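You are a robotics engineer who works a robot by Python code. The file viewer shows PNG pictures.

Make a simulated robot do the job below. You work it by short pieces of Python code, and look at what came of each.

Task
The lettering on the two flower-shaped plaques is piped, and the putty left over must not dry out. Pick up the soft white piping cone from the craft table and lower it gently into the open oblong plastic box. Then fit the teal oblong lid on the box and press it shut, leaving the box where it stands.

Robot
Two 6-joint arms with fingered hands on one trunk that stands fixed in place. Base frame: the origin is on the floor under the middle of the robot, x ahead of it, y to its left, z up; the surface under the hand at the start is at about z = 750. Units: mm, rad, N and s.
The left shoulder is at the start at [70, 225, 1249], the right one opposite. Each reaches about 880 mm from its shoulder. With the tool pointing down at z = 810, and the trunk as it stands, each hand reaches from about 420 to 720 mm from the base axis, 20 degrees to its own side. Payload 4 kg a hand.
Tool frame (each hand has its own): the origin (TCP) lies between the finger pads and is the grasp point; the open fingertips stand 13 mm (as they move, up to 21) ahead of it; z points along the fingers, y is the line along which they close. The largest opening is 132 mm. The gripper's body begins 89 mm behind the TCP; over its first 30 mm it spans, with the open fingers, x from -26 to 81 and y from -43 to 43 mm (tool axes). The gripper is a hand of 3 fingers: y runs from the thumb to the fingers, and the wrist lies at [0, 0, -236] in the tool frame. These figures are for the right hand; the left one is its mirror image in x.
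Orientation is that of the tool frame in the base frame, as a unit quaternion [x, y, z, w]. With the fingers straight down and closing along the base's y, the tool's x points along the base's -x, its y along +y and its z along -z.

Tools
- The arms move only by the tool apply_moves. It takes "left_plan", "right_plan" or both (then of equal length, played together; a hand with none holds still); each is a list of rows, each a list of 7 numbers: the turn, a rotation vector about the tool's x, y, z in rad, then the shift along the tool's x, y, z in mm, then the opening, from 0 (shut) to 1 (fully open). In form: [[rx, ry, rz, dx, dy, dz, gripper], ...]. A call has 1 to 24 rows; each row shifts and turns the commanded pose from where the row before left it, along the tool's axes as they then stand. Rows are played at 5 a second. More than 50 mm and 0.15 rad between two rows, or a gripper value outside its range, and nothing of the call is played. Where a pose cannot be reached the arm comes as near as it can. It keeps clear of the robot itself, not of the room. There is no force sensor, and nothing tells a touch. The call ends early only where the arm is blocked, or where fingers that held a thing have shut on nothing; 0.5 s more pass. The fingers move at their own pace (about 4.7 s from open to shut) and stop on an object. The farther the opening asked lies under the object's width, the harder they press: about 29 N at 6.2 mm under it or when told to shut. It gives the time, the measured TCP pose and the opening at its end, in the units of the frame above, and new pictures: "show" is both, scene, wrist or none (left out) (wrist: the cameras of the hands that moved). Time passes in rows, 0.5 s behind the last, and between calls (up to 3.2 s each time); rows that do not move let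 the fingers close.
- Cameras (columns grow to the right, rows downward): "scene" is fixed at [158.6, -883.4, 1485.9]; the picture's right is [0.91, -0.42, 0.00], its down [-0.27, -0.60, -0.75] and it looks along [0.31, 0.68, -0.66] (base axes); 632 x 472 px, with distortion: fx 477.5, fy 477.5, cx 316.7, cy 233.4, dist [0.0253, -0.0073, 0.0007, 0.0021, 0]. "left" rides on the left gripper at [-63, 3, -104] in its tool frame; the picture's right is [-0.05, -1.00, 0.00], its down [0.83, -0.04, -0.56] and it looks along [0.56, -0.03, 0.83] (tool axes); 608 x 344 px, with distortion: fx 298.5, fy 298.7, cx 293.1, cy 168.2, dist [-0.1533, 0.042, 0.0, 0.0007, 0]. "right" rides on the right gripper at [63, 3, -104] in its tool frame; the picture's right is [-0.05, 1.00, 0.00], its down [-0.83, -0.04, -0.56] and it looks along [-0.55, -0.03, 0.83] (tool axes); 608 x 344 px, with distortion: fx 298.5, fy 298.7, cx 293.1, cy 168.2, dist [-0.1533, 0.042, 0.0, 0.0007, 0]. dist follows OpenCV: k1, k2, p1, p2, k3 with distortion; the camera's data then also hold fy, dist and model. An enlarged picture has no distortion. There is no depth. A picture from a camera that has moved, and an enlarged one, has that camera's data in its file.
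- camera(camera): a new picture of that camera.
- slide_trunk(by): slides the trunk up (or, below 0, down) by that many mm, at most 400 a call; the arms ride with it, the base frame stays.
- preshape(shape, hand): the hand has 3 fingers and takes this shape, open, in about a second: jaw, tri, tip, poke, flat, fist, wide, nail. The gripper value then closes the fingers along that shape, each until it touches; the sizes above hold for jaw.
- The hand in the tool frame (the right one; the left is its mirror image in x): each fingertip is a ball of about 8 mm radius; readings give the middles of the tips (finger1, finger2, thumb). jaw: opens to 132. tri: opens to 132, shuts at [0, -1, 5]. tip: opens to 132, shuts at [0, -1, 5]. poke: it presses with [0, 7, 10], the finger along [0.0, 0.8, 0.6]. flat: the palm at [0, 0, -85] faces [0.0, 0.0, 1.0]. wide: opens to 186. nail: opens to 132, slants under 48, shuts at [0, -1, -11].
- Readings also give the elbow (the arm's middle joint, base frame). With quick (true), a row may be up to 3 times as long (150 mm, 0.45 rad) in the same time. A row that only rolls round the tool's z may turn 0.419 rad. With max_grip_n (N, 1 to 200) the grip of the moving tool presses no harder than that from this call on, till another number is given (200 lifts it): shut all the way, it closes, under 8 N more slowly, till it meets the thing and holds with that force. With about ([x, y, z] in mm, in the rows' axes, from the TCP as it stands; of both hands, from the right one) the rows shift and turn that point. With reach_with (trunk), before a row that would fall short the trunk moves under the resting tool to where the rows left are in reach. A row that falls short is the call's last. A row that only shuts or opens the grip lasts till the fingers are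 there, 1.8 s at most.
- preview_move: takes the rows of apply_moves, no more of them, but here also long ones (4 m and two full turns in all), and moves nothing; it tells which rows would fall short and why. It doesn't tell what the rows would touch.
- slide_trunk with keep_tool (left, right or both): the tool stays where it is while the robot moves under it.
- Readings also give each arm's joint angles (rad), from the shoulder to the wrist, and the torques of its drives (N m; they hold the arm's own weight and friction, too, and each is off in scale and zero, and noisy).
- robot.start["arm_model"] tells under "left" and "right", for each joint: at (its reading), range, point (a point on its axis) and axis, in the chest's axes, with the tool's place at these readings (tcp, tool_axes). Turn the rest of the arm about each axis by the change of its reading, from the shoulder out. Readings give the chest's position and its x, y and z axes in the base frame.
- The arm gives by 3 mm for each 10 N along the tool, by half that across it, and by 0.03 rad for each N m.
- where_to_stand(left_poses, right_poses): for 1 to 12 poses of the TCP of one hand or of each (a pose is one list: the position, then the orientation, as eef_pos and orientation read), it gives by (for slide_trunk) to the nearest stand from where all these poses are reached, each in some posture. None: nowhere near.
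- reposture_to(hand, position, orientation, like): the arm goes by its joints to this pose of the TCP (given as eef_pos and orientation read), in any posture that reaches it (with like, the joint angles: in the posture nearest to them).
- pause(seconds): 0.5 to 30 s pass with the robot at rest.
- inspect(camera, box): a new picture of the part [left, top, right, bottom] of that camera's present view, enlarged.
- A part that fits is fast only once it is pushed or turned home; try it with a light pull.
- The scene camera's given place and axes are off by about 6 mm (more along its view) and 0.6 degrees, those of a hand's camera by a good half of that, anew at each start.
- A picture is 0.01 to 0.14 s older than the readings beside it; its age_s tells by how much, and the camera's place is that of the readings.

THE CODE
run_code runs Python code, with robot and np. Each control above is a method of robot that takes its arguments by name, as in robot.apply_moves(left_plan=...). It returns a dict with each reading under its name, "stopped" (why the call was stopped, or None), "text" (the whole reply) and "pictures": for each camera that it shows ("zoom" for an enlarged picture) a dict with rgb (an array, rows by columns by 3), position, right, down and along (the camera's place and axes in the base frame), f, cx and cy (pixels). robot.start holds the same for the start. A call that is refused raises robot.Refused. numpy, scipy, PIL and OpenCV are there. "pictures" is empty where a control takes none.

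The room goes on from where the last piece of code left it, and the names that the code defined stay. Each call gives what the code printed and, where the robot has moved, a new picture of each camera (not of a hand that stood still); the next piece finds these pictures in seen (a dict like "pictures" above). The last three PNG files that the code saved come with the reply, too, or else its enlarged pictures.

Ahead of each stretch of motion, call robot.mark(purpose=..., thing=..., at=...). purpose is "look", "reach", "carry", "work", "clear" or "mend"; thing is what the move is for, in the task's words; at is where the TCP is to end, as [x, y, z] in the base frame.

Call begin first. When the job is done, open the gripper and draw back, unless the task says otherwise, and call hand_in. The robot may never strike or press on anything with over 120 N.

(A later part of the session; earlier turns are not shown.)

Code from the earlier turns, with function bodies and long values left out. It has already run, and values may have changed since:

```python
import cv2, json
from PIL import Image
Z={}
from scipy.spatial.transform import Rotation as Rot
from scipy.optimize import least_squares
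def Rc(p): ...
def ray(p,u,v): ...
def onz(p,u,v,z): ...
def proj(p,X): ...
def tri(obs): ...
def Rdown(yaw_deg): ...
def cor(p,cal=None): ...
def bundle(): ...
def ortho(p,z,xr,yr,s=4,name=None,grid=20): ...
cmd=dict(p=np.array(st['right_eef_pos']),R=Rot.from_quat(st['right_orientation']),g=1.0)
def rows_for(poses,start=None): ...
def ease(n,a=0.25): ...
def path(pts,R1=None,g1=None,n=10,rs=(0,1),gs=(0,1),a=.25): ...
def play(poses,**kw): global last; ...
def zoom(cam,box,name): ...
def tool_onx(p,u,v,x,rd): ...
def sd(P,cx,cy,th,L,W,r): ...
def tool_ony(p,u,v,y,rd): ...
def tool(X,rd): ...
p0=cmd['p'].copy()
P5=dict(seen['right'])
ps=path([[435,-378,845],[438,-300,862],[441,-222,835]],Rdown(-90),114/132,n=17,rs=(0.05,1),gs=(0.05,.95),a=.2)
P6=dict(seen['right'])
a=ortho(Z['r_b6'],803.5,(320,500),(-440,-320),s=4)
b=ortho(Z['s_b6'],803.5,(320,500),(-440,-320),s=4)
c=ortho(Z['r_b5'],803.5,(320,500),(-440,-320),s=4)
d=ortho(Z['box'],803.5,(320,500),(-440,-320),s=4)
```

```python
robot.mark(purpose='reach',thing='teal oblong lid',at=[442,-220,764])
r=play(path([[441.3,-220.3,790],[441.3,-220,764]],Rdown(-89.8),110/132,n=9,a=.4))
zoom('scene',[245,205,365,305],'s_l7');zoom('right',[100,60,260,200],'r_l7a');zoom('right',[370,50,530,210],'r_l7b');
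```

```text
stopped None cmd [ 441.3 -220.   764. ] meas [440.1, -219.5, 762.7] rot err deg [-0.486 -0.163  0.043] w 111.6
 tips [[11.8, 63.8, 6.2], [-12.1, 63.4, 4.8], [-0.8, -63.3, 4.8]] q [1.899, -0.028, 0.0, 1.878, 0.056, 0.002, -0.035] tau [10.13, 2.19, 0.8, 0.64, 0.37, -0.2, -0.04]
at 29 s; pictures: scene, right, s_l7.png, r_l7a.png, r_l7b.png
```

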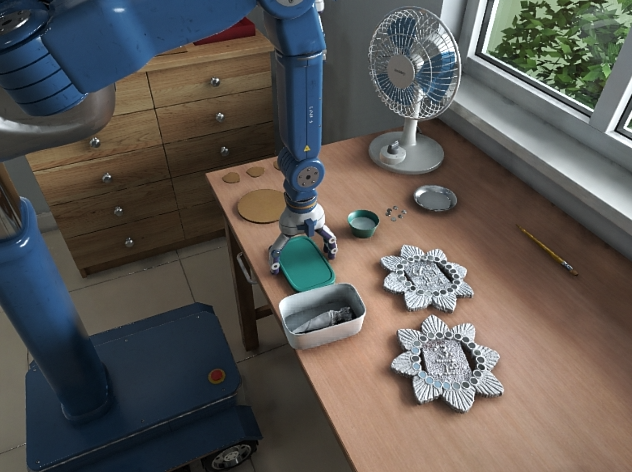

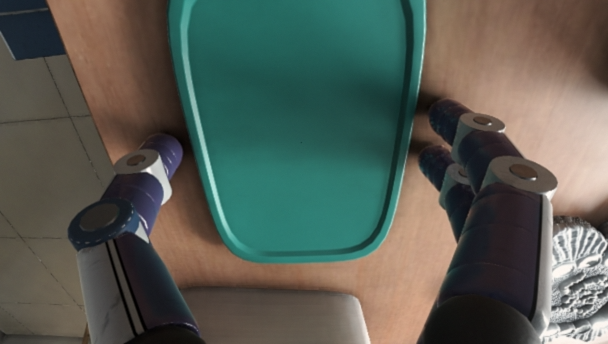

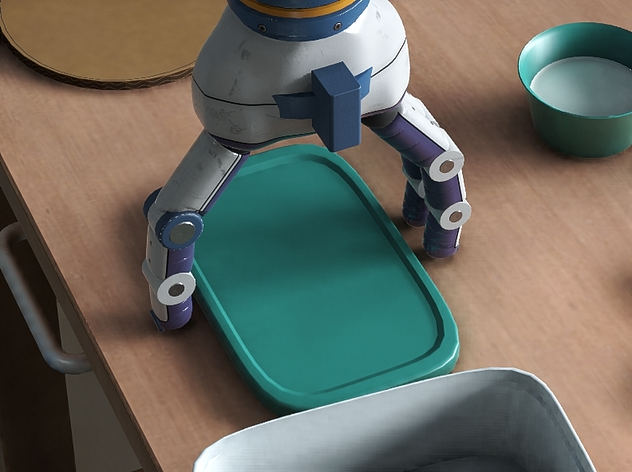

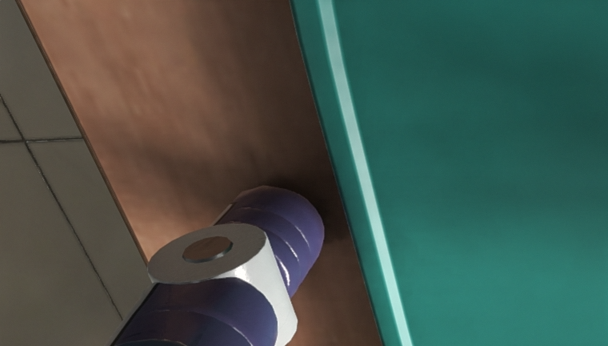

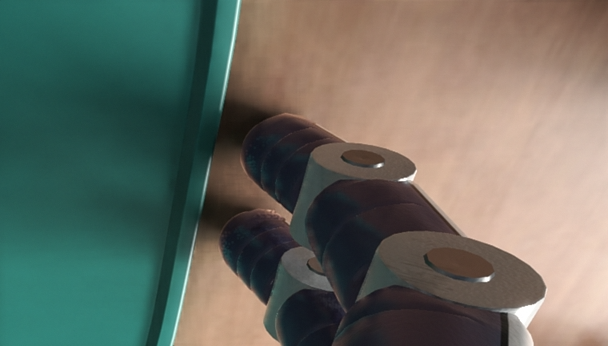

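```python
rd7=last;P7=dict(seen['right']);P7['cam']='right'
zoom('right',[140,0,460,280],'r_l7')
def teal(im):
    im=im.astype(np.float32); return (im[...,1]-im[...,0])/(im[...,1]+im[...,0]+8)
def lid_edges(p,z,ys,xr=(380,505)):
    s=10; im=ortho(p,z,xr,(-320,-130),s=s,grid=0); t=teal(im)>0.1; out=[]
    for y in ys:
        i=np.where(t[int((-130-y)*s)])[0]; out.append((xr[0]+i.min()/s,xr[0]+i.max()/s))
    j=np.where(t[:,int((442-xr[0])*s)])[0]
    return np.array(out),-130-j.max()/s,-130-j.min()/s
for z in (756,758,760,762):
    for k in ('r_l3','r_l7','lid'):
        e,y0,y1=lid_edges(Z[k],z,[-195,-220,-245]); print(z,k,'w',(e[:,1]-e[:,0]),'c',e.mean(1),'ends',y0,y1)
```

```text
756 r_l3 w [99.3 99.6 99.5] c [441.55 441.5  441.45] ends -303.4 -162.3
756 r_l7 w [ 99.5 100.   99. ] c [441.45 441.7  441.3 ] ends -304.2 -159.1
756 lid w [100.9 101.  101. ] c [441.95 441.9  441.9 ] ends -298.7 -135.2
758 r_l3 w [98.2 98.5 98.6] c [441.5  441.55 441.5 ] ends -301.9 -162.2
758 r_l7 w [97.9 98.5 97.2] c [441.45 441.75 441.3 ] ends -301.7 -159.0
758 lid w [100.7 100.7 100.5] c [441.15 441.15 441.15] ends -300.3 -137.2
760 r_l3 w [97.2 97.4 97.5] c [441.5  441.6  441.55] ends -300.3 -162.2
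760 r_l7 w [96.3 96.7 95.5] c [441.45 441.75 441.25] ends -299.1 -158.9
760 lid w [100.4 100.1 100.2] c [440.4  440.55 440.4 ] ends -302.0 -139.2
762 r_l3 w [96.2 96.3 96.3] c [441.5  441.45 441.45] ends -298.7 -162.1
762 r_l7 w [94.7 95.1 94. ] c [441.55 441.75 441.3 ] ends -296.5 -158.9
762 lid w [ 99.8  99.9 100. ] c [439.8  439.75 439.6 ] ends -303.7 -141.3
at 29 s; pictures: r_l7.png
```

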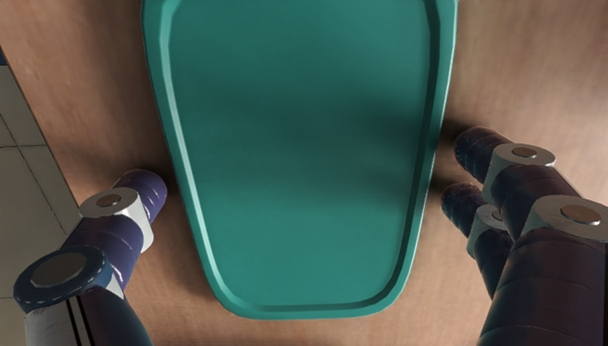

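```python
p0=cmd['p']+[0.8,0,-0.5]
r=play([(p0,cmd['R'],98/132),(p0,cmd['R'],86/132),(p0,cmd['R'],86/132)],max_grip_n=14)
zoom('scene',[245,205,365,305],'s_l8');zoom('right',[120,0,480,280],'r_l8');
```

```text
stopped None cmd [ 442.1 -220.   763.5] meas [442.1, -219.7, 764.6] rot err deg [-0.486 -0.325 -0.038] w 95.5
 tips [[12.9, 55.5, 5.3], [-12.0, 54.7, 5.6], [0.2, -57.4, 5.1]] q [1.899, -0.028, 0.0, 1.878, 0.056, 0.002, -0.033] tau [9.0, 1.17, 0.75, 1.51, 0.35, -0.38, -0.07]
at 30 s; pictures: scene, right, s_l8.png, r_l8.png
```

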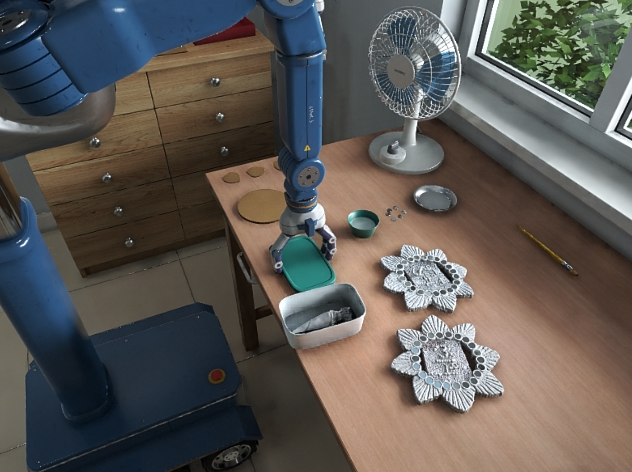

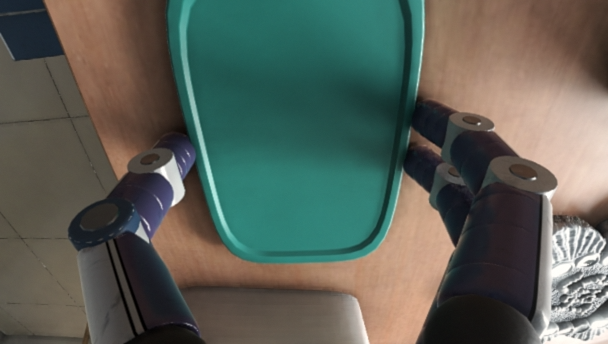

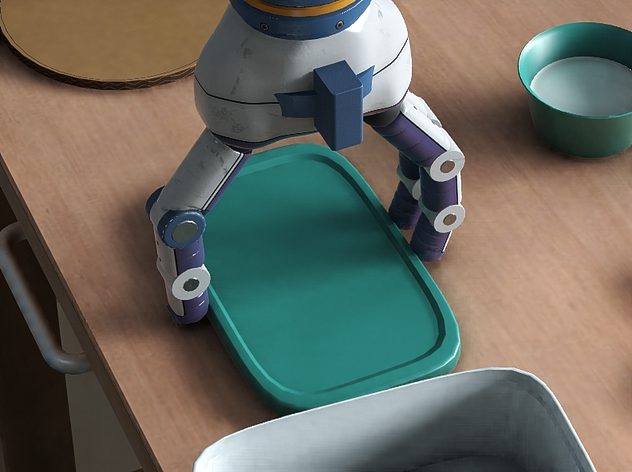

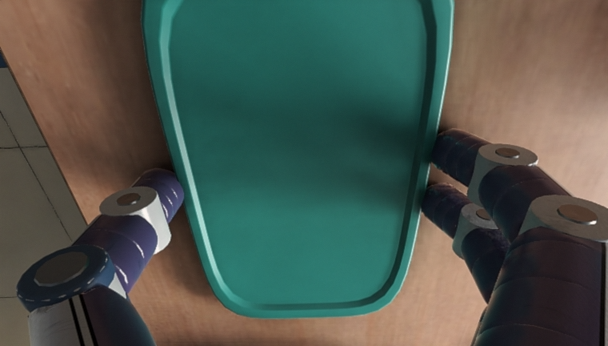

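```python
rd8=last;P8=dict(seen['right']);P8['cam']='right'
robot.mark(purpose='carry',thing='teal oblong lid',at=[410,-381,811])
r=play(path([[442,-220,800]],None,None,n=6,a=.45))
zoom('scene',[245,195,365,295],'s_l9');zoom('right',[120,0,480,280],'r_l9');
```

```text
stopped None cmd [ 442. -220.  800.] meas [440.4, -219.9, 799.9] rot err deg [-0.405  0.08   0.124] w 94.2
 tips [[12.9, 55.5, 5.3], [-12.0, 54.7, 5.6], [-0.2, -57.9, 4.4]] q [2.009, -0.03, 0.0, 1.957, 0.089, -0.035, -0.068] tau [10.46, 1.17, 0.85, 0.59, 0.31, -0.37, -0.09]
at 32 s; pictures: scene, right, s_l9.png, r_l9.png
```

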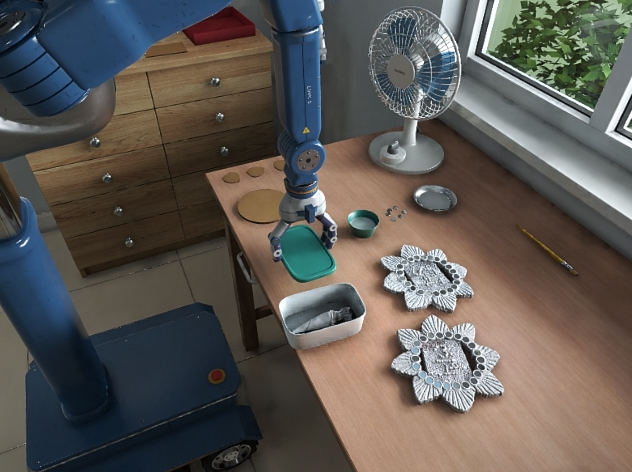

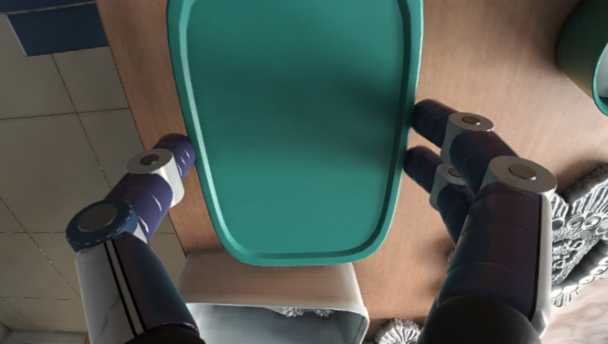

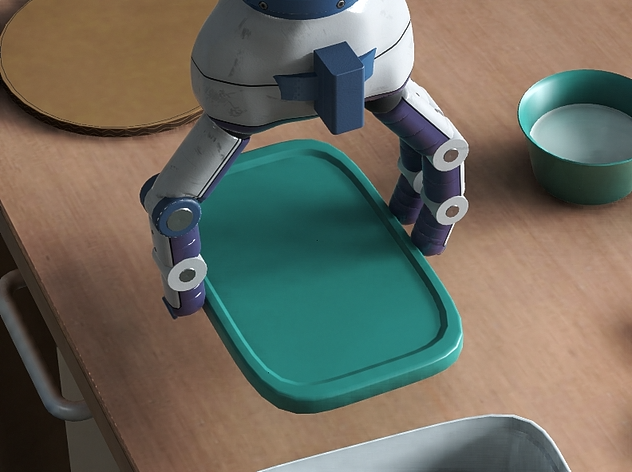

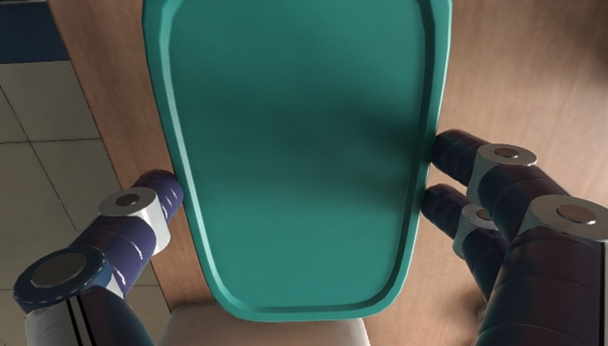

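```python
rd9=last
ps=path([[440,-232,835],[428,-305,850],[412,-372,843],[410.3,-380.3,830]],Rdown(-5.2),None,n=18,rs=(0.1,.95),a=.2)
print(max(np.linalg.norm(x[:3]) for x in rows_for(ps)),robot.preview_move(right_plan=rows_for(ps))['text'])
r=play(ps)
zoom('scene',[262,262,382,356],'s_l10');zoom('right',[120,0,480,280],'r_l10');
```

```text
0.1202618726215824 every row is in reach
right fingertips at the last pose, as now bent (base frame): [[403.0, -325.0, 823.0], [427.0, -327.0, 823.0], [405.0, -438.0, 824.0]]
stopped None cmd [ 410.3 -380.3  830. ] meas [411.1, -380.1, 829.9] rot err deg [ 0.343 -0.016  0.156] w 94.1
 tips [[12.9, 55.5, 5.3], [-12.0, 54.7, 5.6], [-0.2, -57.9, 4.4]] q [2.204, 0.792, 0.0, 1.995, -1.485, -0.421, -0.698] tau [7.77, -4.46, 0.85, 0.52, 0.28, -0.25, -0.01]
at 35 s; pictures: scene, right, s_l10.png, r_l10.png
```

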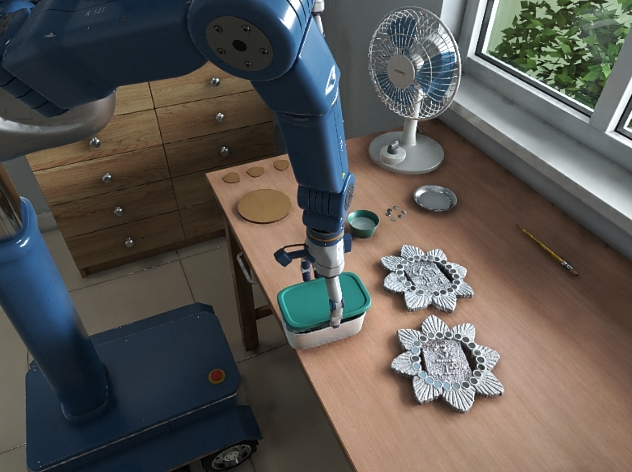

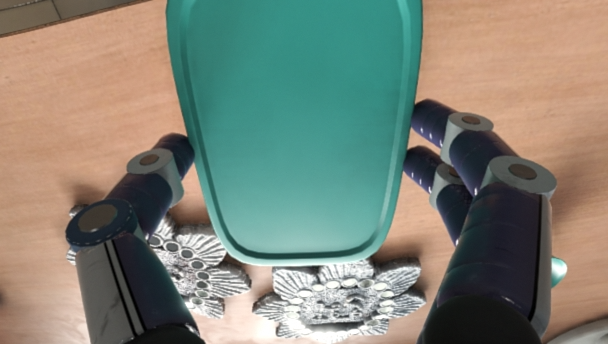

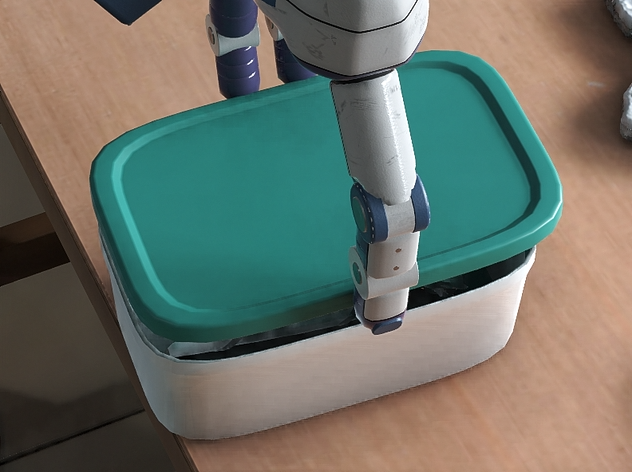

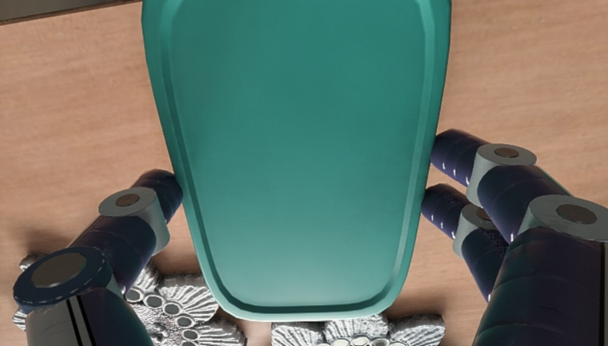

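```python
rd10=last
from scipy.spatial import ConvexHull
def contour(p,step=6,excl=()):
    im=cv2.GaussianBlur(p['rgb'].astype(np.float32),(0,0),.8); im=cv2.resize(im,None,fx=3,fy=3,interpolation=cv2.INTER_CUBIC)
    m=(teal(im)>0.13).astype(np.uint8); m=cv2.morphologyEx(m,cv2.MORPH_OPEN,np.ones((9,9)))
    cs,_=cv2.findContours(m,cv2.RETR_EXTERNAL,cv2.CHAIN_APPROX_NONE); cs=[c for c in cs if cv2.contourArea(c)>150000]
    P=(np.vstack([c[::step*3,0] for c in cs])-1)/3.; h,w=p['rgb'].shape[:2]
    k=(P[:,0]>3)&(P[:,0]<w-4)&(P[:,1]>3)&(P[:,1]<h-4)
    for a,b,c,d in excl: k&=~((P[:,0]>a)&(P[:,0]<c)&(P[:,1]>b)&(P[:,1]<d))
    return P[k]
def outline(L,W,rx,ry,n,m=10):
    t=np.linspace(0,np.pi/2,m); q=np.c_[L/2-rx+rx*np.abs(np.cos(t))**(2/n),W/2-ry+ry*np.abs(np.sin(t))**(2/n)]
    return np.vstack([q,(q*[-1,1])[::-1],q*[-1,-1],(q*[1,-1])[::-1]])
def lidpts(s):
    L,W,rx,ry,n,h=s; o=outline(L,W,rx,ry,n); o2=outline(L-3,W-3,rx-1.5,ry-1.5,n)
    return np.vstack([np.c_[o,np.zeros(len(o))],np.c_[o,np.full(len(o),h-1.5)],np.c_[o2,np.full(len(o),h)]])
def hulld(uv,P):
    E=ConvexHull(uv).equations; return (P@E[:,:2].T+E[:,2]).max(1)
CT={'lid':contour(Z['lid'],excl=[(265,368,505,440)]),'r_l3':contour(Z['r_l3']),'r_l7':contour(Z['r_l7']),
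    's_l9':contour(Z['s_l9'],excl=[(150,120,255,310),(385,170,450,260)]),'r_l9':contour(Z['r_l9'],excl=[(150,160,200,225),(410,120,460,225)]),
    's_l10':contour(Z['s_l10'],excl=[(210,40,435,105),(325,60,435,330)])}
CC={k:cor(Z[k]) for k in CT}
def mmres(k,X):
    q=CC[k]; return hulld(proj(q,X),CT[k])*((X.mean(0)-q['position'])@q['along'])/q['f']
def pose(rd): return np.array(rd['right_eef_pos']),Rot.from_quat(rd['right_orientation'])
Rflip=Rot.from_quat([0,1,0,0])
def world(x,rd,e):
    p,R=pose(rd); R=Rot.from_rotvec(e[3:])*R; return p+e[:3]+R.apply(x[:3]), R*Rflip*Rot.from_rotvec(x[3:6])
def f(x):
    s=x[:6];M=lidpts(s); X=Rot.from_euler('z',x[9]).apply(M)+x[6:9]; res=[]
    res+=[mmres('lid',X)/.5,mmres('r_l3',X+x[10:13])/.5,mmres('r_l7',X+x[13:16])/.5,x[10:16]/1.0]
    for k,rd,e in (('s_l9',rd9,x[22:28]),('s_l10',rd10,x[28:34]),('r_l9',rd9,np.zeros(6))):
        p,R=world(x[16:22],rd,e); res+=[mmres(k,R.apply(M)+p)/.5,e/[1,1,1,.003,.003,.003]]
    return np.concatenate(res)
x0=np.r_[162,98.5,35,28,2.3,9,441.5,-220,750,np.pi/2,np.zeros(6),0,0,13,0,0,0,np.zeros(12)]
s=least_squares(f,x0,loss='soft_l1',x_scale='jac'); x=s.x; LS=x[:6]; LH=x[16:22]
print('rms',np.std(s.fun)*.5,'shape',x[:6],'table',x[6:10],x[10:16],'in hand',x[16:19],np.degrees(x[19:22]),x[22:34])
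p,R=world(LH,rd10,x[28:34]); print('lid now',p,R.as_euler('xyz',degrees=True)); lidnow=(p,R)
# box rim, scene view
rim2=[(77,200),(81,179),(92,165),(115,151),(150,138),(200,123),(300,97),(380,77),(420,70),(450,71),(475,80),(490,93),(510,125),(535,170),(553,210),(552,233),(540,246),(520,259),(480,275),(400,300),(300,330),(240,346),(195,352),(165,351),(140,340),(120,316),(100,275),(82,232)]
A=np.array([onz(cor(Z['s_b6']),*q,803.5) for q in rim2]); sb=least_squares(lambda x:sd(A,*x),[410,-380,-.07,150,92,22]); print('box',sb.x,np.degrees(sb.x[2]))
im=cv2.resize(Z['s_l10']['rgb'],None,fx=2,fy=2,interpolation=cv2.INTER_CUBIC)
M=R.apply(lidpts(LS))+p
for a in (M[:40],M[80:]): cv2.polylines(im,[np.int32(proj(CC['s_l10'],a)*2+.5)],True,(255,255,0),1)
Image.fromarray(im).save('o1.png')
im=cv2.resize(Z['s_b6']['rgb'],None,fx=2,fy=2,interpolation=cv2.INTER_CUBIC)
for q in rim2: cv2.circle(im,(q[0]*2,q[1]*2),2,(255,0,0),-1)
Image.fromarray(im).save('o2.png')
```

```text
rms 0.6355879202437835 shape [160.544  97.393  95.311  58.817   6.01   10.097] table [ 441.826 -219.762  751.622    1.571] [-0.272 -0.323 -0.546 -0.594 -1.237 -2.316] in hand [-1.897  1.178 15.334] [ 0.213 -0.764 -0.315] [ 0.656  1.787  1.557 -0.002  0.002 -0.001  0.871 -1.021  2.07   0.016  0.001 -0.007]
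lid now [ 413.962 -379.798  816.659] [ 1.439 -0.603 -5.765]
box [ 410.471 -380.956   -0.091  151.244   91.586   26.914] -5.233215887219022
at 35 s; pictures: o1.png, o2.png
```

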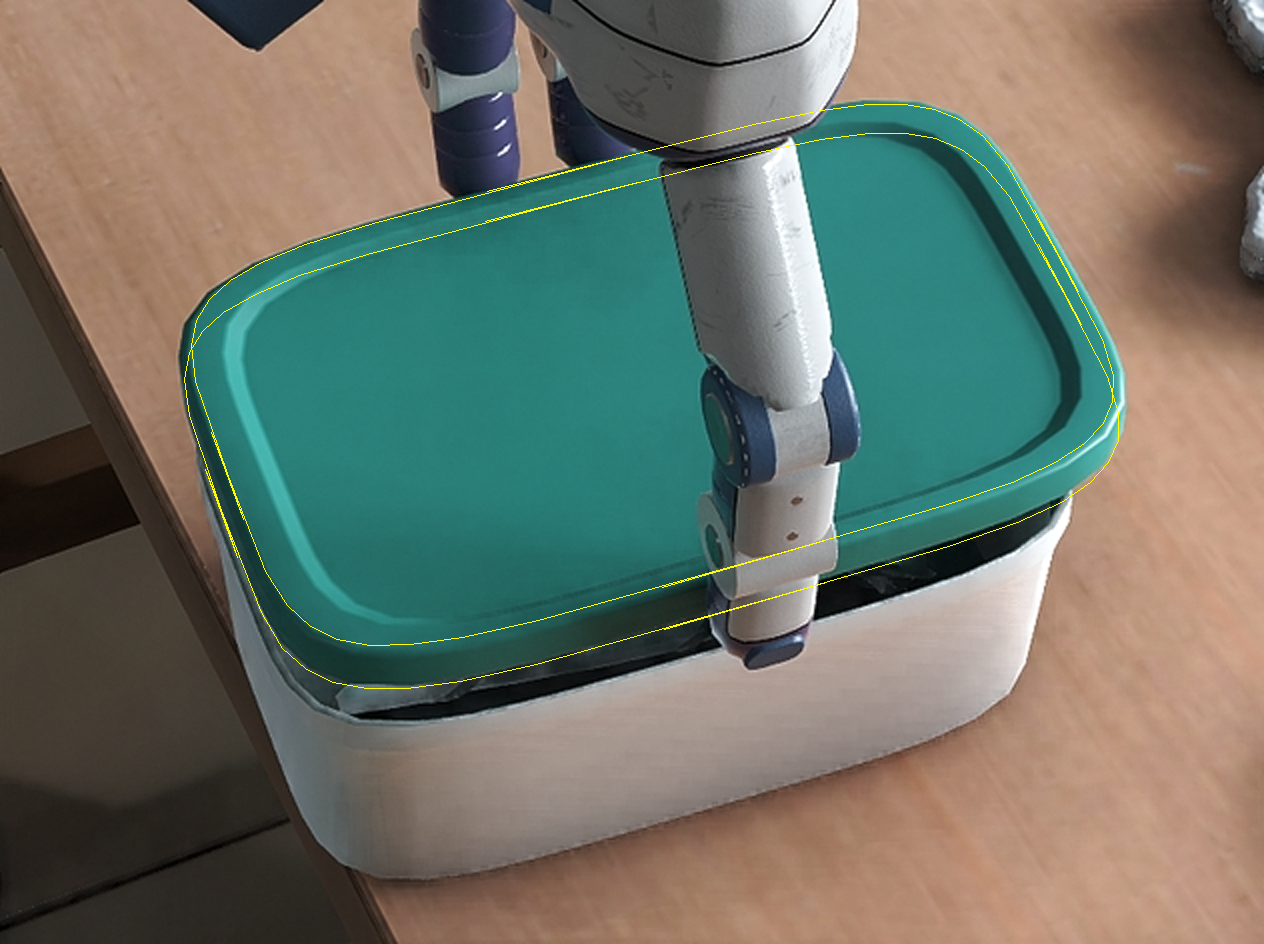

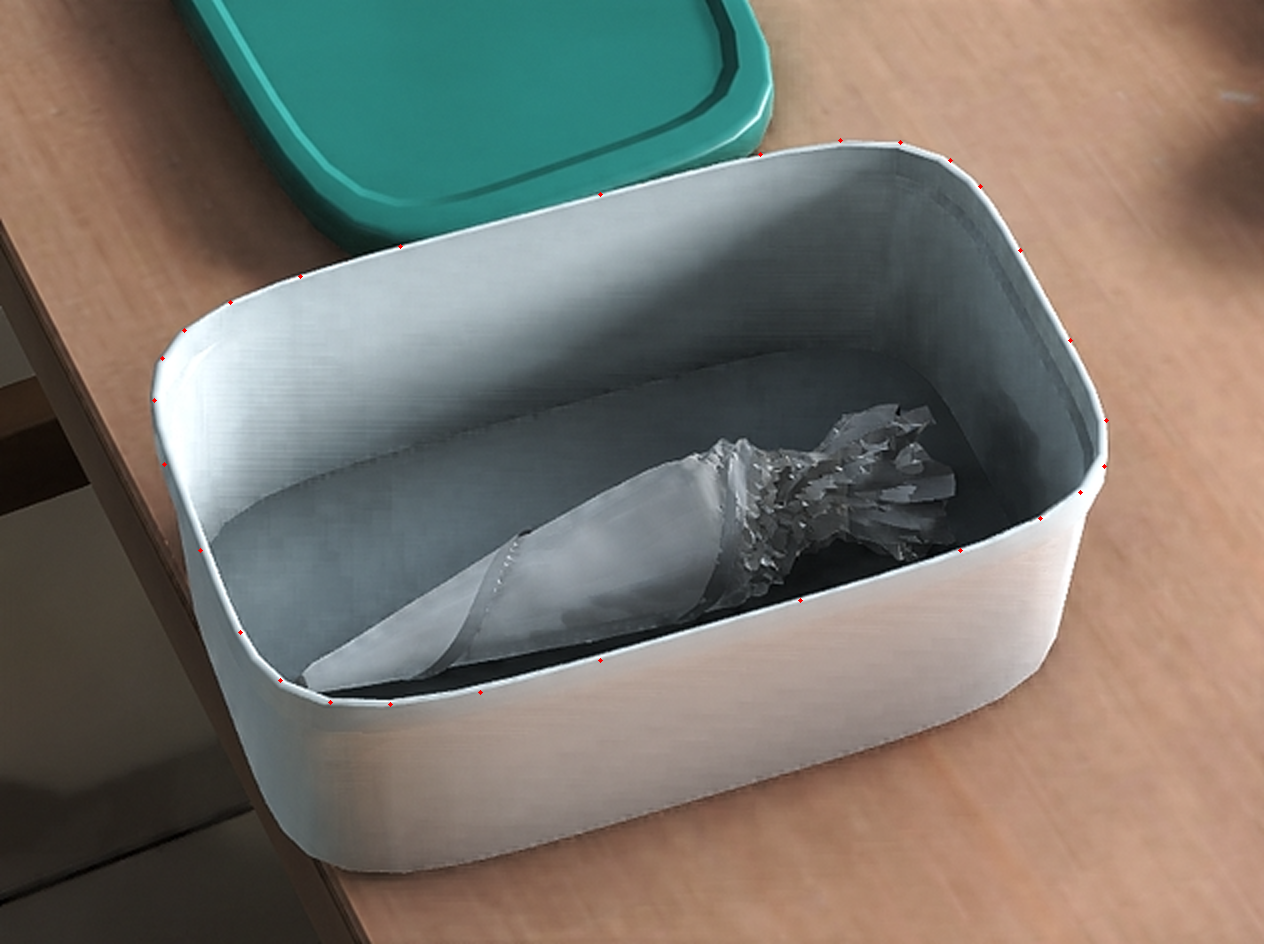

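```python
from scipy.ndimage import map_coordinates
def sup(L,W,n,m=13): return outline(L,W,L/2,W/2,n,m)
def lidpts(s):
    L,W,n,h,t,c=s; o=sup(L,W,n); N=len(o)
    return np.vstack([np.c_[o*(1-t),np.zeros(N)],np.c_[o,np.full(N,h-c)],np.c_[o*.975,np.full(N,h)]])
def f(x):
    M=lidpts(x[:6]); res=[mmres('lid',Rot.from_euler('z',x[8]).apply(M)+[x[6],x[7],750.5])/.3,[(x[4])/.02,(x[5]-1.5)/.5]]
    for k,e,z in (('s_l9',x[9:15],787),('s_l10',x[15:21],817)):
        res+=[mmres(k,Rot.from_euler('xyz',e[3:]).apply(M)+e[:3])/.3,[(e[2]-z)/.5]]
    return np.concatenate(res)
s=least_squares(f,[161,98,5,10,0,1.5,441.5,-220,np.pi/2,441,-220,787,0,0,-np.pi/2,413,-380,817,0,0,-.1],loss='soft_l1',x_scale='jac');x=s.x;LS=x[:6]
print(np.std(s.fun)*.3,LS,x[6:9],x[9:12],np.degrees(x[12:15]),x[15:18],np.degrees(x[18:21]))
# rim ridge
def rimfit(p,z,x0):
    q=cor(p); g=p['rgb'].astype(float)[...,2]; t=np.linspace(0,2*np.pi,160,endpoint=False)
    def rad(t,L,W,n): return (np.abs(np.cos(t)/(L/2))**n+np.abs(np.sin(t)/(W/2))**n)**(-1/n)
    P=[]
    for a in t:
        rr=rad(a,*x0[3:])+np.arange(-4,4.01,.1); X=np.c_[x0[0]+rr*np.cos(a+x0[2]),x0[1]+rr*np.sin(a+x0[2]),np.full(len(rr),z)]
        uv=proj(q,X); v=map_coordinates(g,[uv[:,1],uv[:,0]],order=1); sc=np.minimum(v[14:-14]-v[:-28],v[14:-14]-v[28:]); i=sc.argmax()
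        if sc[i]>8: P.append(X[i+14,:2])
    P=np.array(P)
    s=least_squares(lambda x:np.hypot(*(P-x[:2]).T)-rad(np.arctan2(P[:,1]-x[1],P[:,0]-x[0])-x[2],*x[3:]),x0,loss='soft_l1',f_scale=.3)
    return s.x,len(P),np.std(s.fun)
BX,n,e=rimfit(Z['s_b6'],803.5,np.array([410.4,-380.6,-.091,150,90.5,5]));print(BX,np.degrees(BX[2]),n,e)
```

```text
0.8154942587326169 [161.057  97.68    4.912  10.457   0.006   1.602] [ 442.06  -219.175    1.571] [ 441.585 -221.23   787.042] [ -0.464  -1.352 -90.191] [ 413.868 -379.778  816.252] [ 1.223 -0.624 -5.824]
[ 410.66  -380.951   -0.098  149.518   91.987    4.805] -5.625776860243059 148 0.39370822252940285
at 35 s; pictures: none, as the robot has not moved
```

```python
def lidfit(k,z,excl,zs=.5):
    CT[k]=contour(Z[k],excl=excl);CC[k]=cor(Z[k]);M=lidpts(LS)
    s=least_squares(lambda e:np.r_[mmres(k,Rot.from_euler('xyz',e[3:]).apply(M)+e[:3])/.3,(e[2]-z)/zs*3],[411,-380,z,0,0,-.1],loss='soft_l1',x_scale='jac')
    print('lid',s.x[:3],np.degrees(s.x[3:]),'med',np.median(np.abs(s.fun))*.3); return s.x
Rn=Rot.from_euler('xyz',[-.45,.8,.3],degrees=True)*cmd['R']
r=play(path([cmd['p']+[-3.2,-1.0,-11.5]],Rn,None,n=4,a=.45))
zoom('scene',[262,262,382,356],'s_l11')
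lidfit('s_l11',r['right_eef_pos'][2]-13.4,[(205,40,435,135),(320,60,435,355)]);
```

```text
stopped None cmd [ 407.1 -381.3  818.5] meas [406.5, -380.3, 817.4] rot err deg [ 0.37  -0.105  0.194] w 94.1
 tips [[12.9, 55.5, 5.3], [-12.0, 54.7, 5.6], [-0.2, -57.9, 4.4]] q [2.157, 0.764, 0.0, 1.976, -1.484, -0.393, -0.686] tau [8.02, -4.11, 0.94, 0.26, 0.3, -0.21, -0.02]
lid [ 410.023 -379.769  803.983] [-0.147  0.017 -5.436] med 0.08157998346748059
at 37 s; pictures: scene, right, s_l11.png
```

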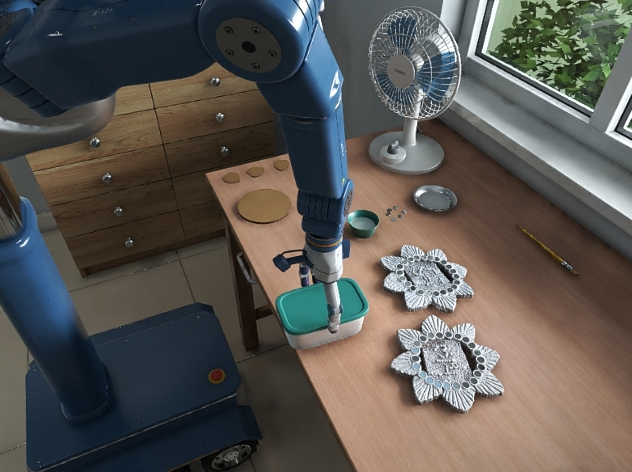

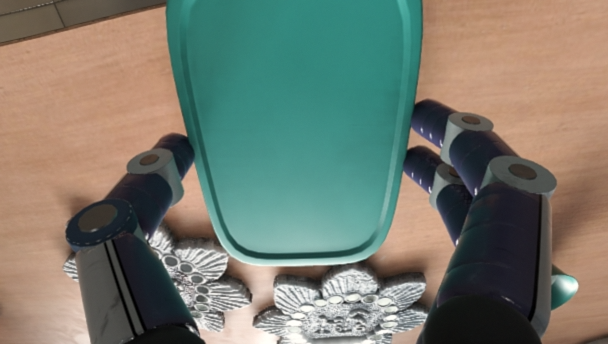

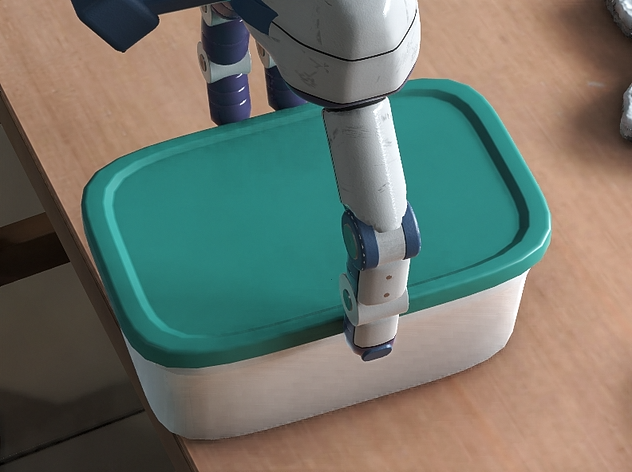

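```python
robot.mark(purpose='carry',thing='teal oblong lid',at=[408,-382,810])
r=play(path([cmd['p']+[.5,-.7,-2],cmd['p']+[.5,-.8,-8]],None,None,n=4,a=.45))
zoom('scene',[262,262,382,356],'s_l12');zoom('right',[120,0,480,280],'r_l12')
lidfit('s_l12',r['right_eef_pos'][2]-13.4,[(205,40,435,150),(318,60,435,370)]);
```

```text
stopped None cmd [ 407.6 -382.1  810.5] meas [407.2, -381.3, 810.1] rot err deg [0.262 0.015 0.309] w 93.7
 tips [[12.9, 55.5, 5.3], [-12.0, 54.7, 5.6], [-0.2, -57.9, 4.4]] q [2.128, 0.744, 0.0, 1.957, -1.473, -0.368, -0.691] tau [7.28, -3.17, 0.68, 0.93, 0.17, -0.39, 0.0]
lid [ 411.077 -380.323  796.772] [-0.052 -0.225 -5.327] med 0.09290983897724013
at 38 s; pictures: scene, right, s_l12.png, r_l12.png
```

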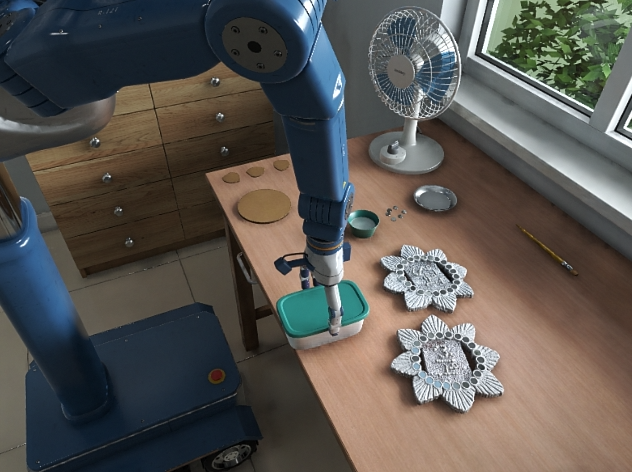

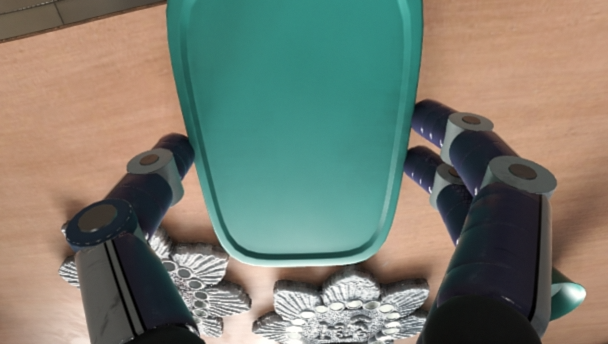

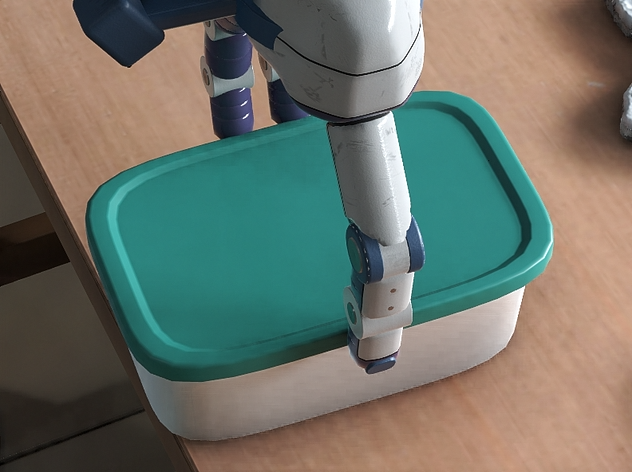

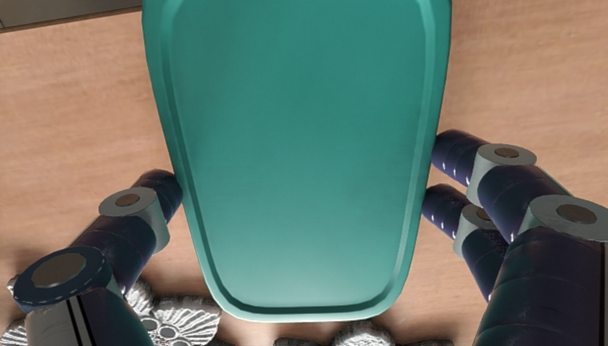

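```python
robot.mark(purpose='work',thing='teal oblong lid',at=[408,-382,806])
r=play(path([cmd['p']+[0,0,-5]],None,None,n=3,a=.45))
zoom('scene',[262,262,382,356],'s_l13');zoom('right',[120,0,480,280],'r_l13')
def lidz(k,excl,xy=(410.7,-380.8)):
    CT[k]=contour(Z[k],excl=excl);CC[k]=cor(Z[k]);M=lidpts(LS)
    s=least_squares(lambda e:np.r_[mmres(k,Rot.from_euler('xyz',e[3:]).apply(M)+e[:3])/.3,(e[1]-xy[1])*30],[411,xy[1],797,0,0,-.1],loss='soft_l1',x_scale='jac')
    print(k,'lid',s.x[:3],np.degrees(s.x[3:]),'med',np.median(np.abs(s.fun))*.3); return s.x
for k in ('s_l12','s_l13'): lidz(k,[(205,40,435,155),(318,60,435,375)])
```

```text
stopped None cmd [ 407.6 -382.1  805.5] meas [407.8, -381.8, 808.5] rot err deg [ 0.257 -0.1    0.31 ] w 93.2
 tips [[12.9, 55.5, 5.3], [-11.9, 53.5, 5.3], [-0.2, -57.9, 4.4]] q [2.119, 0.737, 0.0, 1.951, -1.47, -0.36, -0.689] tau [5.19, -2.93, 1.09, 0.99, 0.29, -0.02, 0.02]
s_l12 lid [ 410.854 -380.8    797.417] [-0.136 -0.108 -5.229] med 0.08180243942187694
s_l13 lid [ 410.772 -380.8    797.267] [-0.107 -0.127 -5.2  ] med 0.08252401637436914
at 38 s; pictures: scene, s_l13.png, r_l13.png
```

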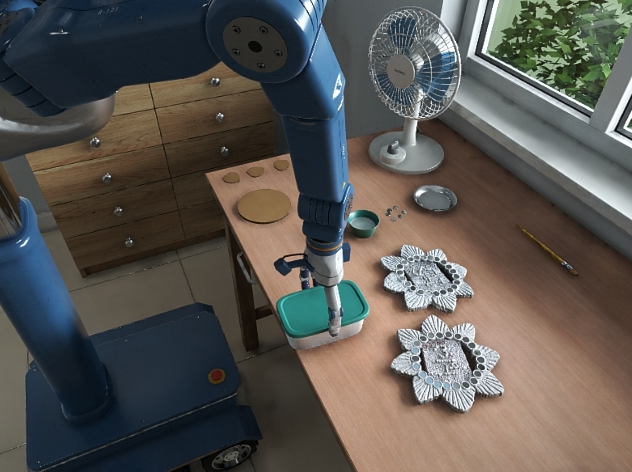

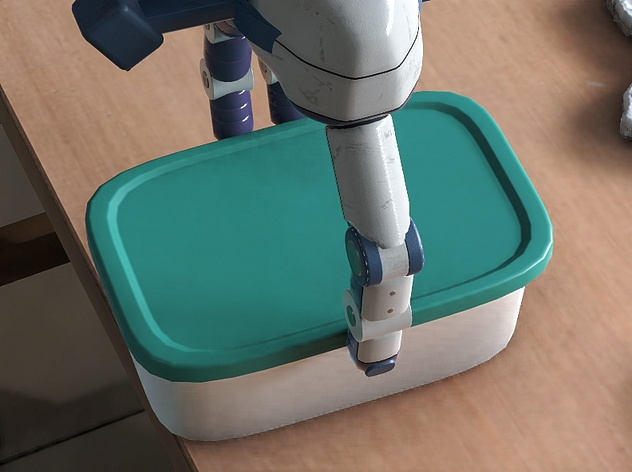

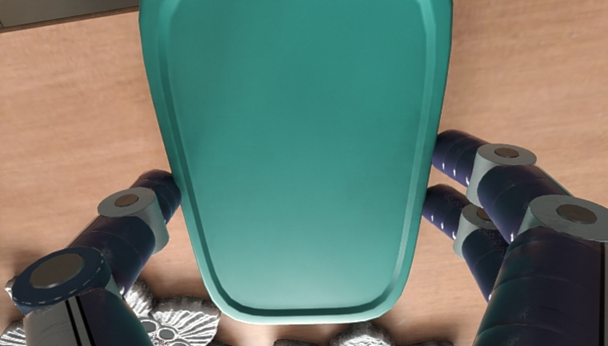

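```python
robot.mark(purpose='reach',thing='teal oblong lid',at=[409,-382,824])
p0=cmd['p'].copy();Rq=cmd['R'];Rv=Rdown(-5.2)
ps=[(p0+[0,0,3],Rq,106/132),(p0+[0,0,10],Rq,106/132),(p0+[.5,0,19],Rq,106/132),([409,-381.8,829],Rv,103/132),([409,-381.8,830],Rv,96/132)]
for w,z in zip(np.linspace(90,36,10),np.linspace(830,825,10)): ps.append(([409,-381.8,z],Rv,w/132))
r=play(ps)
zoom('scene',[262,262,382,356],'s_l14');lidz('s_l14',[(205,40,445,155)]);
```

```text
stopped None cmd [ 409.  -381.8  825. ] meas [408.1, -381.2, 824.0] rot err deg [ 0.458 -0.021  0.156] w 34.9
 tips [[12.1, 25.8, 6.5], [-12.0, 25.9, 5.3], [0.4, -26.1, 3.7]] q [2.187, 0.796, 0.0, 1.988, -1.497, -0.41, -0.689] tau [7.87, -3.88, 1.21, 0.6, 0.26, -0.3, -0.09]
s_l14 lid [ 416.486 -380.845  764.524] [-29.275  -3.507  -9.9  ] med 5.942044044812294
at 44 s; pictures: scene, right, s_l14.png
```

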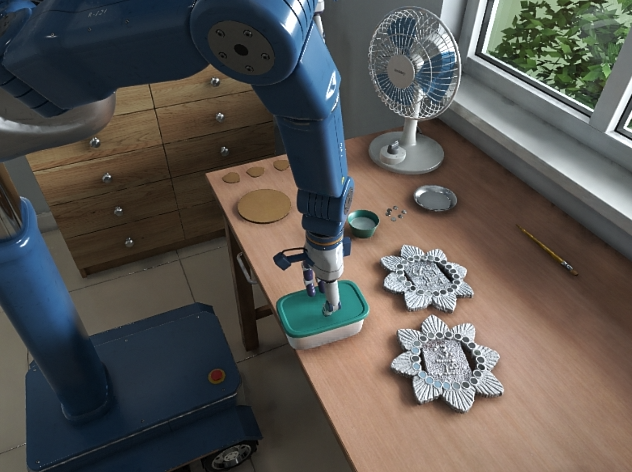

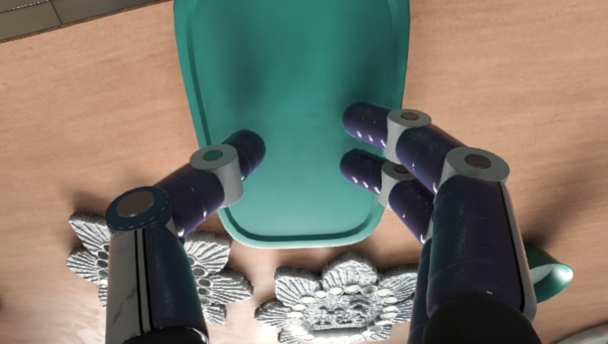

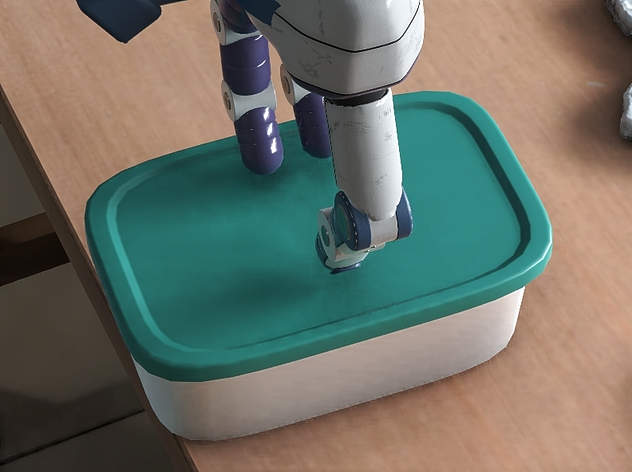

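```python
EX=[(200,40,445,200),(295,150,430,305)]
lidz('s_l14',EX); tau0=np.array(last['right_joint torques'])
robot.mark(purpose='work',thing='teal oblong lid',at=[409,-382,816])
ps=path([[409,-382.3,806]],None,None,n=7,a=.3); ps+=[ps[-1]]*2
r=play(ps,max_grip_n=200)
print('F~',(tau0[0]-r['right_joint torques'][0])/.338)
zoom('scene',[262,262,382,356],'s_l15');lidz('s_l15',EX);
```

```text
s_l14 lid [ 410.515 -380.8    797.412] [ 0.014 -0.068 -5.305] med 0.06580197836248856
stopped None cmd [ 409.  -382.3  806. ] meas [410.8, -382.8, 814.7] rot err deg [-0.239 -0.219 -0.416] w 29.0
 tips [[11.9, 13.9, 0.7], [-12.0, 14.6, 0.4], [-0.8, -14.7, -0.4]] q [2.143, 0.757, 0.0, 1.962, -1.492, -0.372, -0.663] tau [1.42, -0.35, 0.95, 3.94, 0.38, 0.4, -0.15]
F~ 19.08284023668639
s_l15 lid [ 408.411 -380.772  804.838] [-1.047  1.365 -5.127] med 0.12170898848229733
at 46 s; pictures: scene, right, s_l15.png
```

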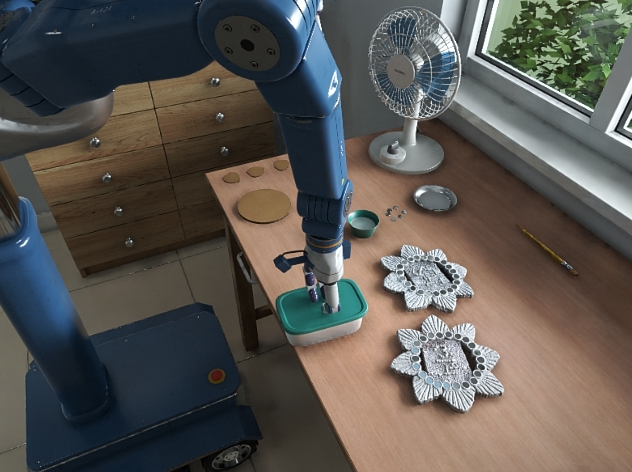

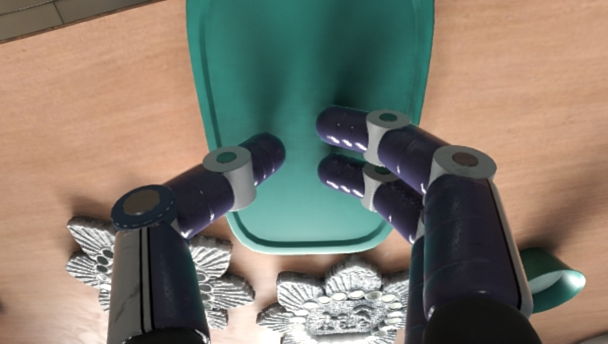

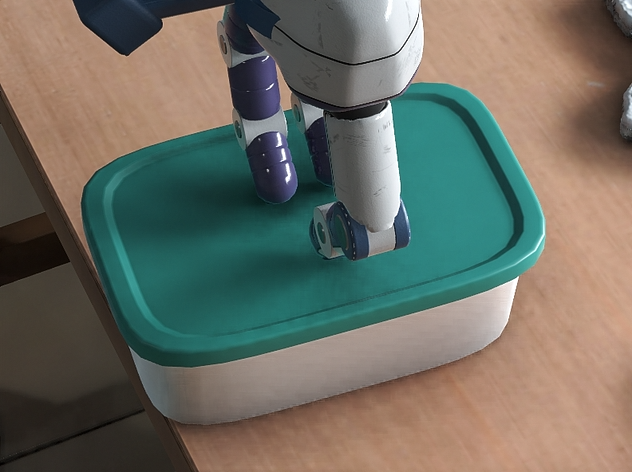

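```python
robot.mark(purpose='work',thing='teal oblong lid',at=[409,-386,812])
ps=path([[409,-387,797]],None,0.0,n=7,a=.3); ps+=[ps[-1]]*2
r=play(ps)
print('F~',(tau0[0]-r['right_joint torques'][0])/.338,(r['right_eef_pos'][2]-cmd['p'][2])/.3)
zoom('scene',[262,262,382,356],'s_l16');lidz('s_l16',EX);
```

```text
stopped None cmd [ 409. -387.  797.] meas [410.6, -379.7, 812.2] rot err deg [ 0.094 -0.463  0.5  ] w 13.2
 tips [[12.6, 2.6, -2.2], [-12.4, 4.2, -1.9], [0.1, 0.0, -4.3]] q [2.126, 0.757, 0.0, 1.946, -1.48, -0.351, -0.696] tau [-2.18, 0.74, 1.04, -1.59, -0.19, -2.17, 0.01]
F~ 29.733727810650887 50.66666666666682
s_l16 lid [ 415.021 -380.814  783.817] [ 72.411 -14.98  -17.699] med 0.5140244071124676
at 49 s; pictures: scene, right, left, s_l16.png
```

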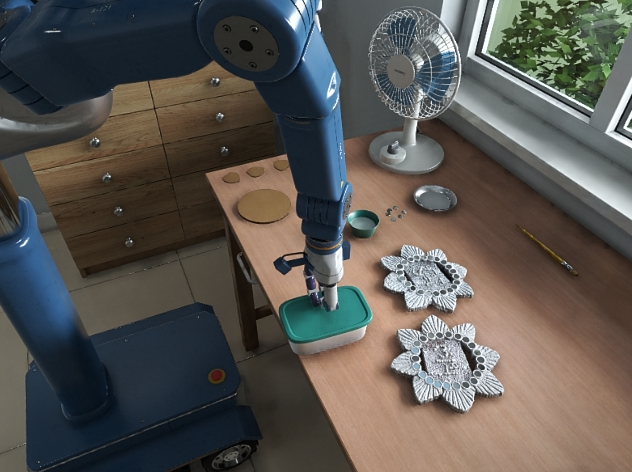

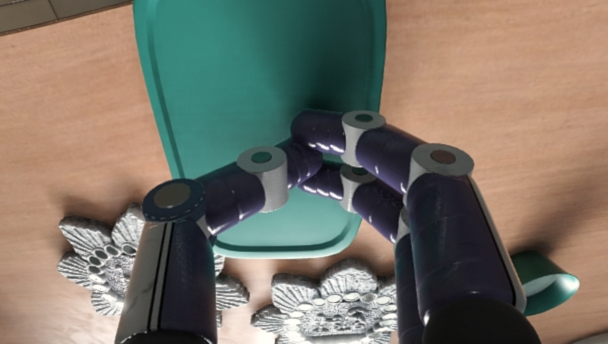

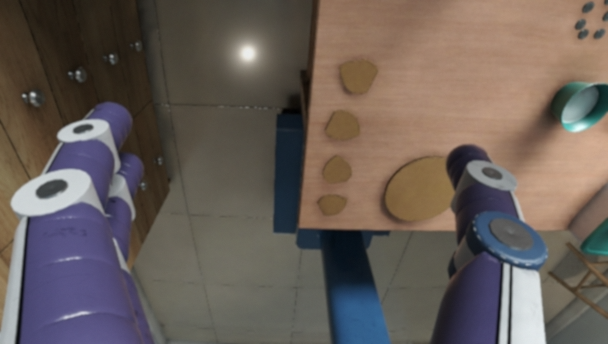

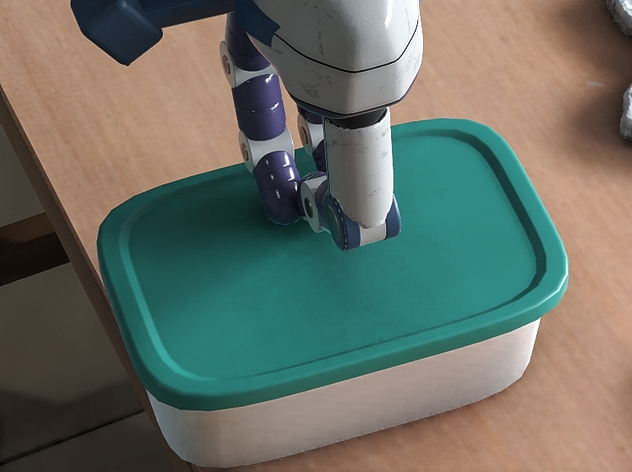

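```python
print(last['text'])
def lidz(k,excl,xy=(410.7,-380.8),z=None):
    CT[k]=contour(Z[k],excl=excl);CC[k]=cor(Z[k]);M=lidpts(LS)
    s=least_squares(lambda e:np.r_[mmres(k,Rot.from_euler('xyz',e[3:]).apply(M)+e[:3])/.3,((e[1]-xy[1]) if z is None else e[2]-z)*30],[xy[0],xy[1],797,0,0,-.1],loss='soft_l1',x_scale='jac')
    print(k,'lid',s.x[:3],np.degrees(s.x[3:]),'med',np.median(np.abs(s.fun))*.3); return s.x
EX=[(200,40,445,240),(295,150,430,305)]
L={}
for k,y in (('s_l14',-381),('s_l15',-375),('s_l16',-394)): L[k]=lidz(k,EX,(411,y),797.4)
ims=[]
for k in L:
    c=L[k]; im=ortho(Z[k],750.5,(c[0]-95,c[0]+94.9),(c[1]-70,c[1]+69.9),s=6,grid=0)
    Mx=cv2.getRotationMatrix2D((95*6,69.9*6),-np.degrees(c[5]),1); im=cv2.warpAffine(im,Mx,im.shape[1::-1])[440:760]
    cv2.line(im,(0,int((69.9+44)*6)-440),(1140,int((69.9+44)*6)-440),(255,255,0),1); ims.append(im)
Image.fromarray(np.vstack(ims)).save('o1.png')
```

```text
clock: 48.9
left_eef_pos: [656.2, 229.6, 1028.5]
left_orientation: [0.0, 1.0, -0.001, 0.0]
left_gripper_width: 131.9
left_shape: jaw
left_fingertips: [[-12.0, 74.7, 5.2], [12.4, 73.6, 5.2], [0.3, -75.5, 4.3]]
left_joint angles: [2.199, 0.0, 0.0, 1.175, -0.002, -1.009, 1.573]
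left_joint torques: [20.41, -0.29, 0.07, -8.43, -0.08, -0.1, 0.12]
left_elbow: [346.7, 224.2, 1416.1]
right_eef_pos: [410.6, -379.7, 812.2]
right_orientation: [0.041, 0.999, 0.001, 0.004]
right_gripper_width: 13.2
right_shape: jaw
right_fingertips: [[12.6, 2.6, -2.2], [-12.4, 4.2, -1.9], [0.1, 0.0, -4.3]]
right_joint angles: [2.126, 0.757, 0.0, 1.946, -1.48, -0.351, -0.696]
right_joint torques: [-2.18, 0.74, 1.04, -1.59, -0.19, -2.17, 0.01]
right_elbow: [284.4, -448.1, 1345.5]
right joints allow a turn about the tool's z of: [3.84, -2.269]
trunk travel left (down, up): [-782.0, 58.0]
chest position: [21.0, 5.7, 1248.8]
chest axes: [[0.9999, 0.0, -0.0156], [-0.0001, 1.0, -0.0048], [0.0156, 0.0048, 0.9999]]
s_l14 lid [ 410.519 -380.792  797.4  ] [ 0.015 -0.07  -5.307] med 0.06599127935692647
s_l15 lid [ 411.03  -375.17   797.393] [-0.028  0.126 -6.236] med 0.08358764511505538
s_l16 lid [ 409.528 -394.552  797.394] [-0.291  0.079 -6.231] med 0.08197286671111195
at 49 s; pictures: o1.png
```

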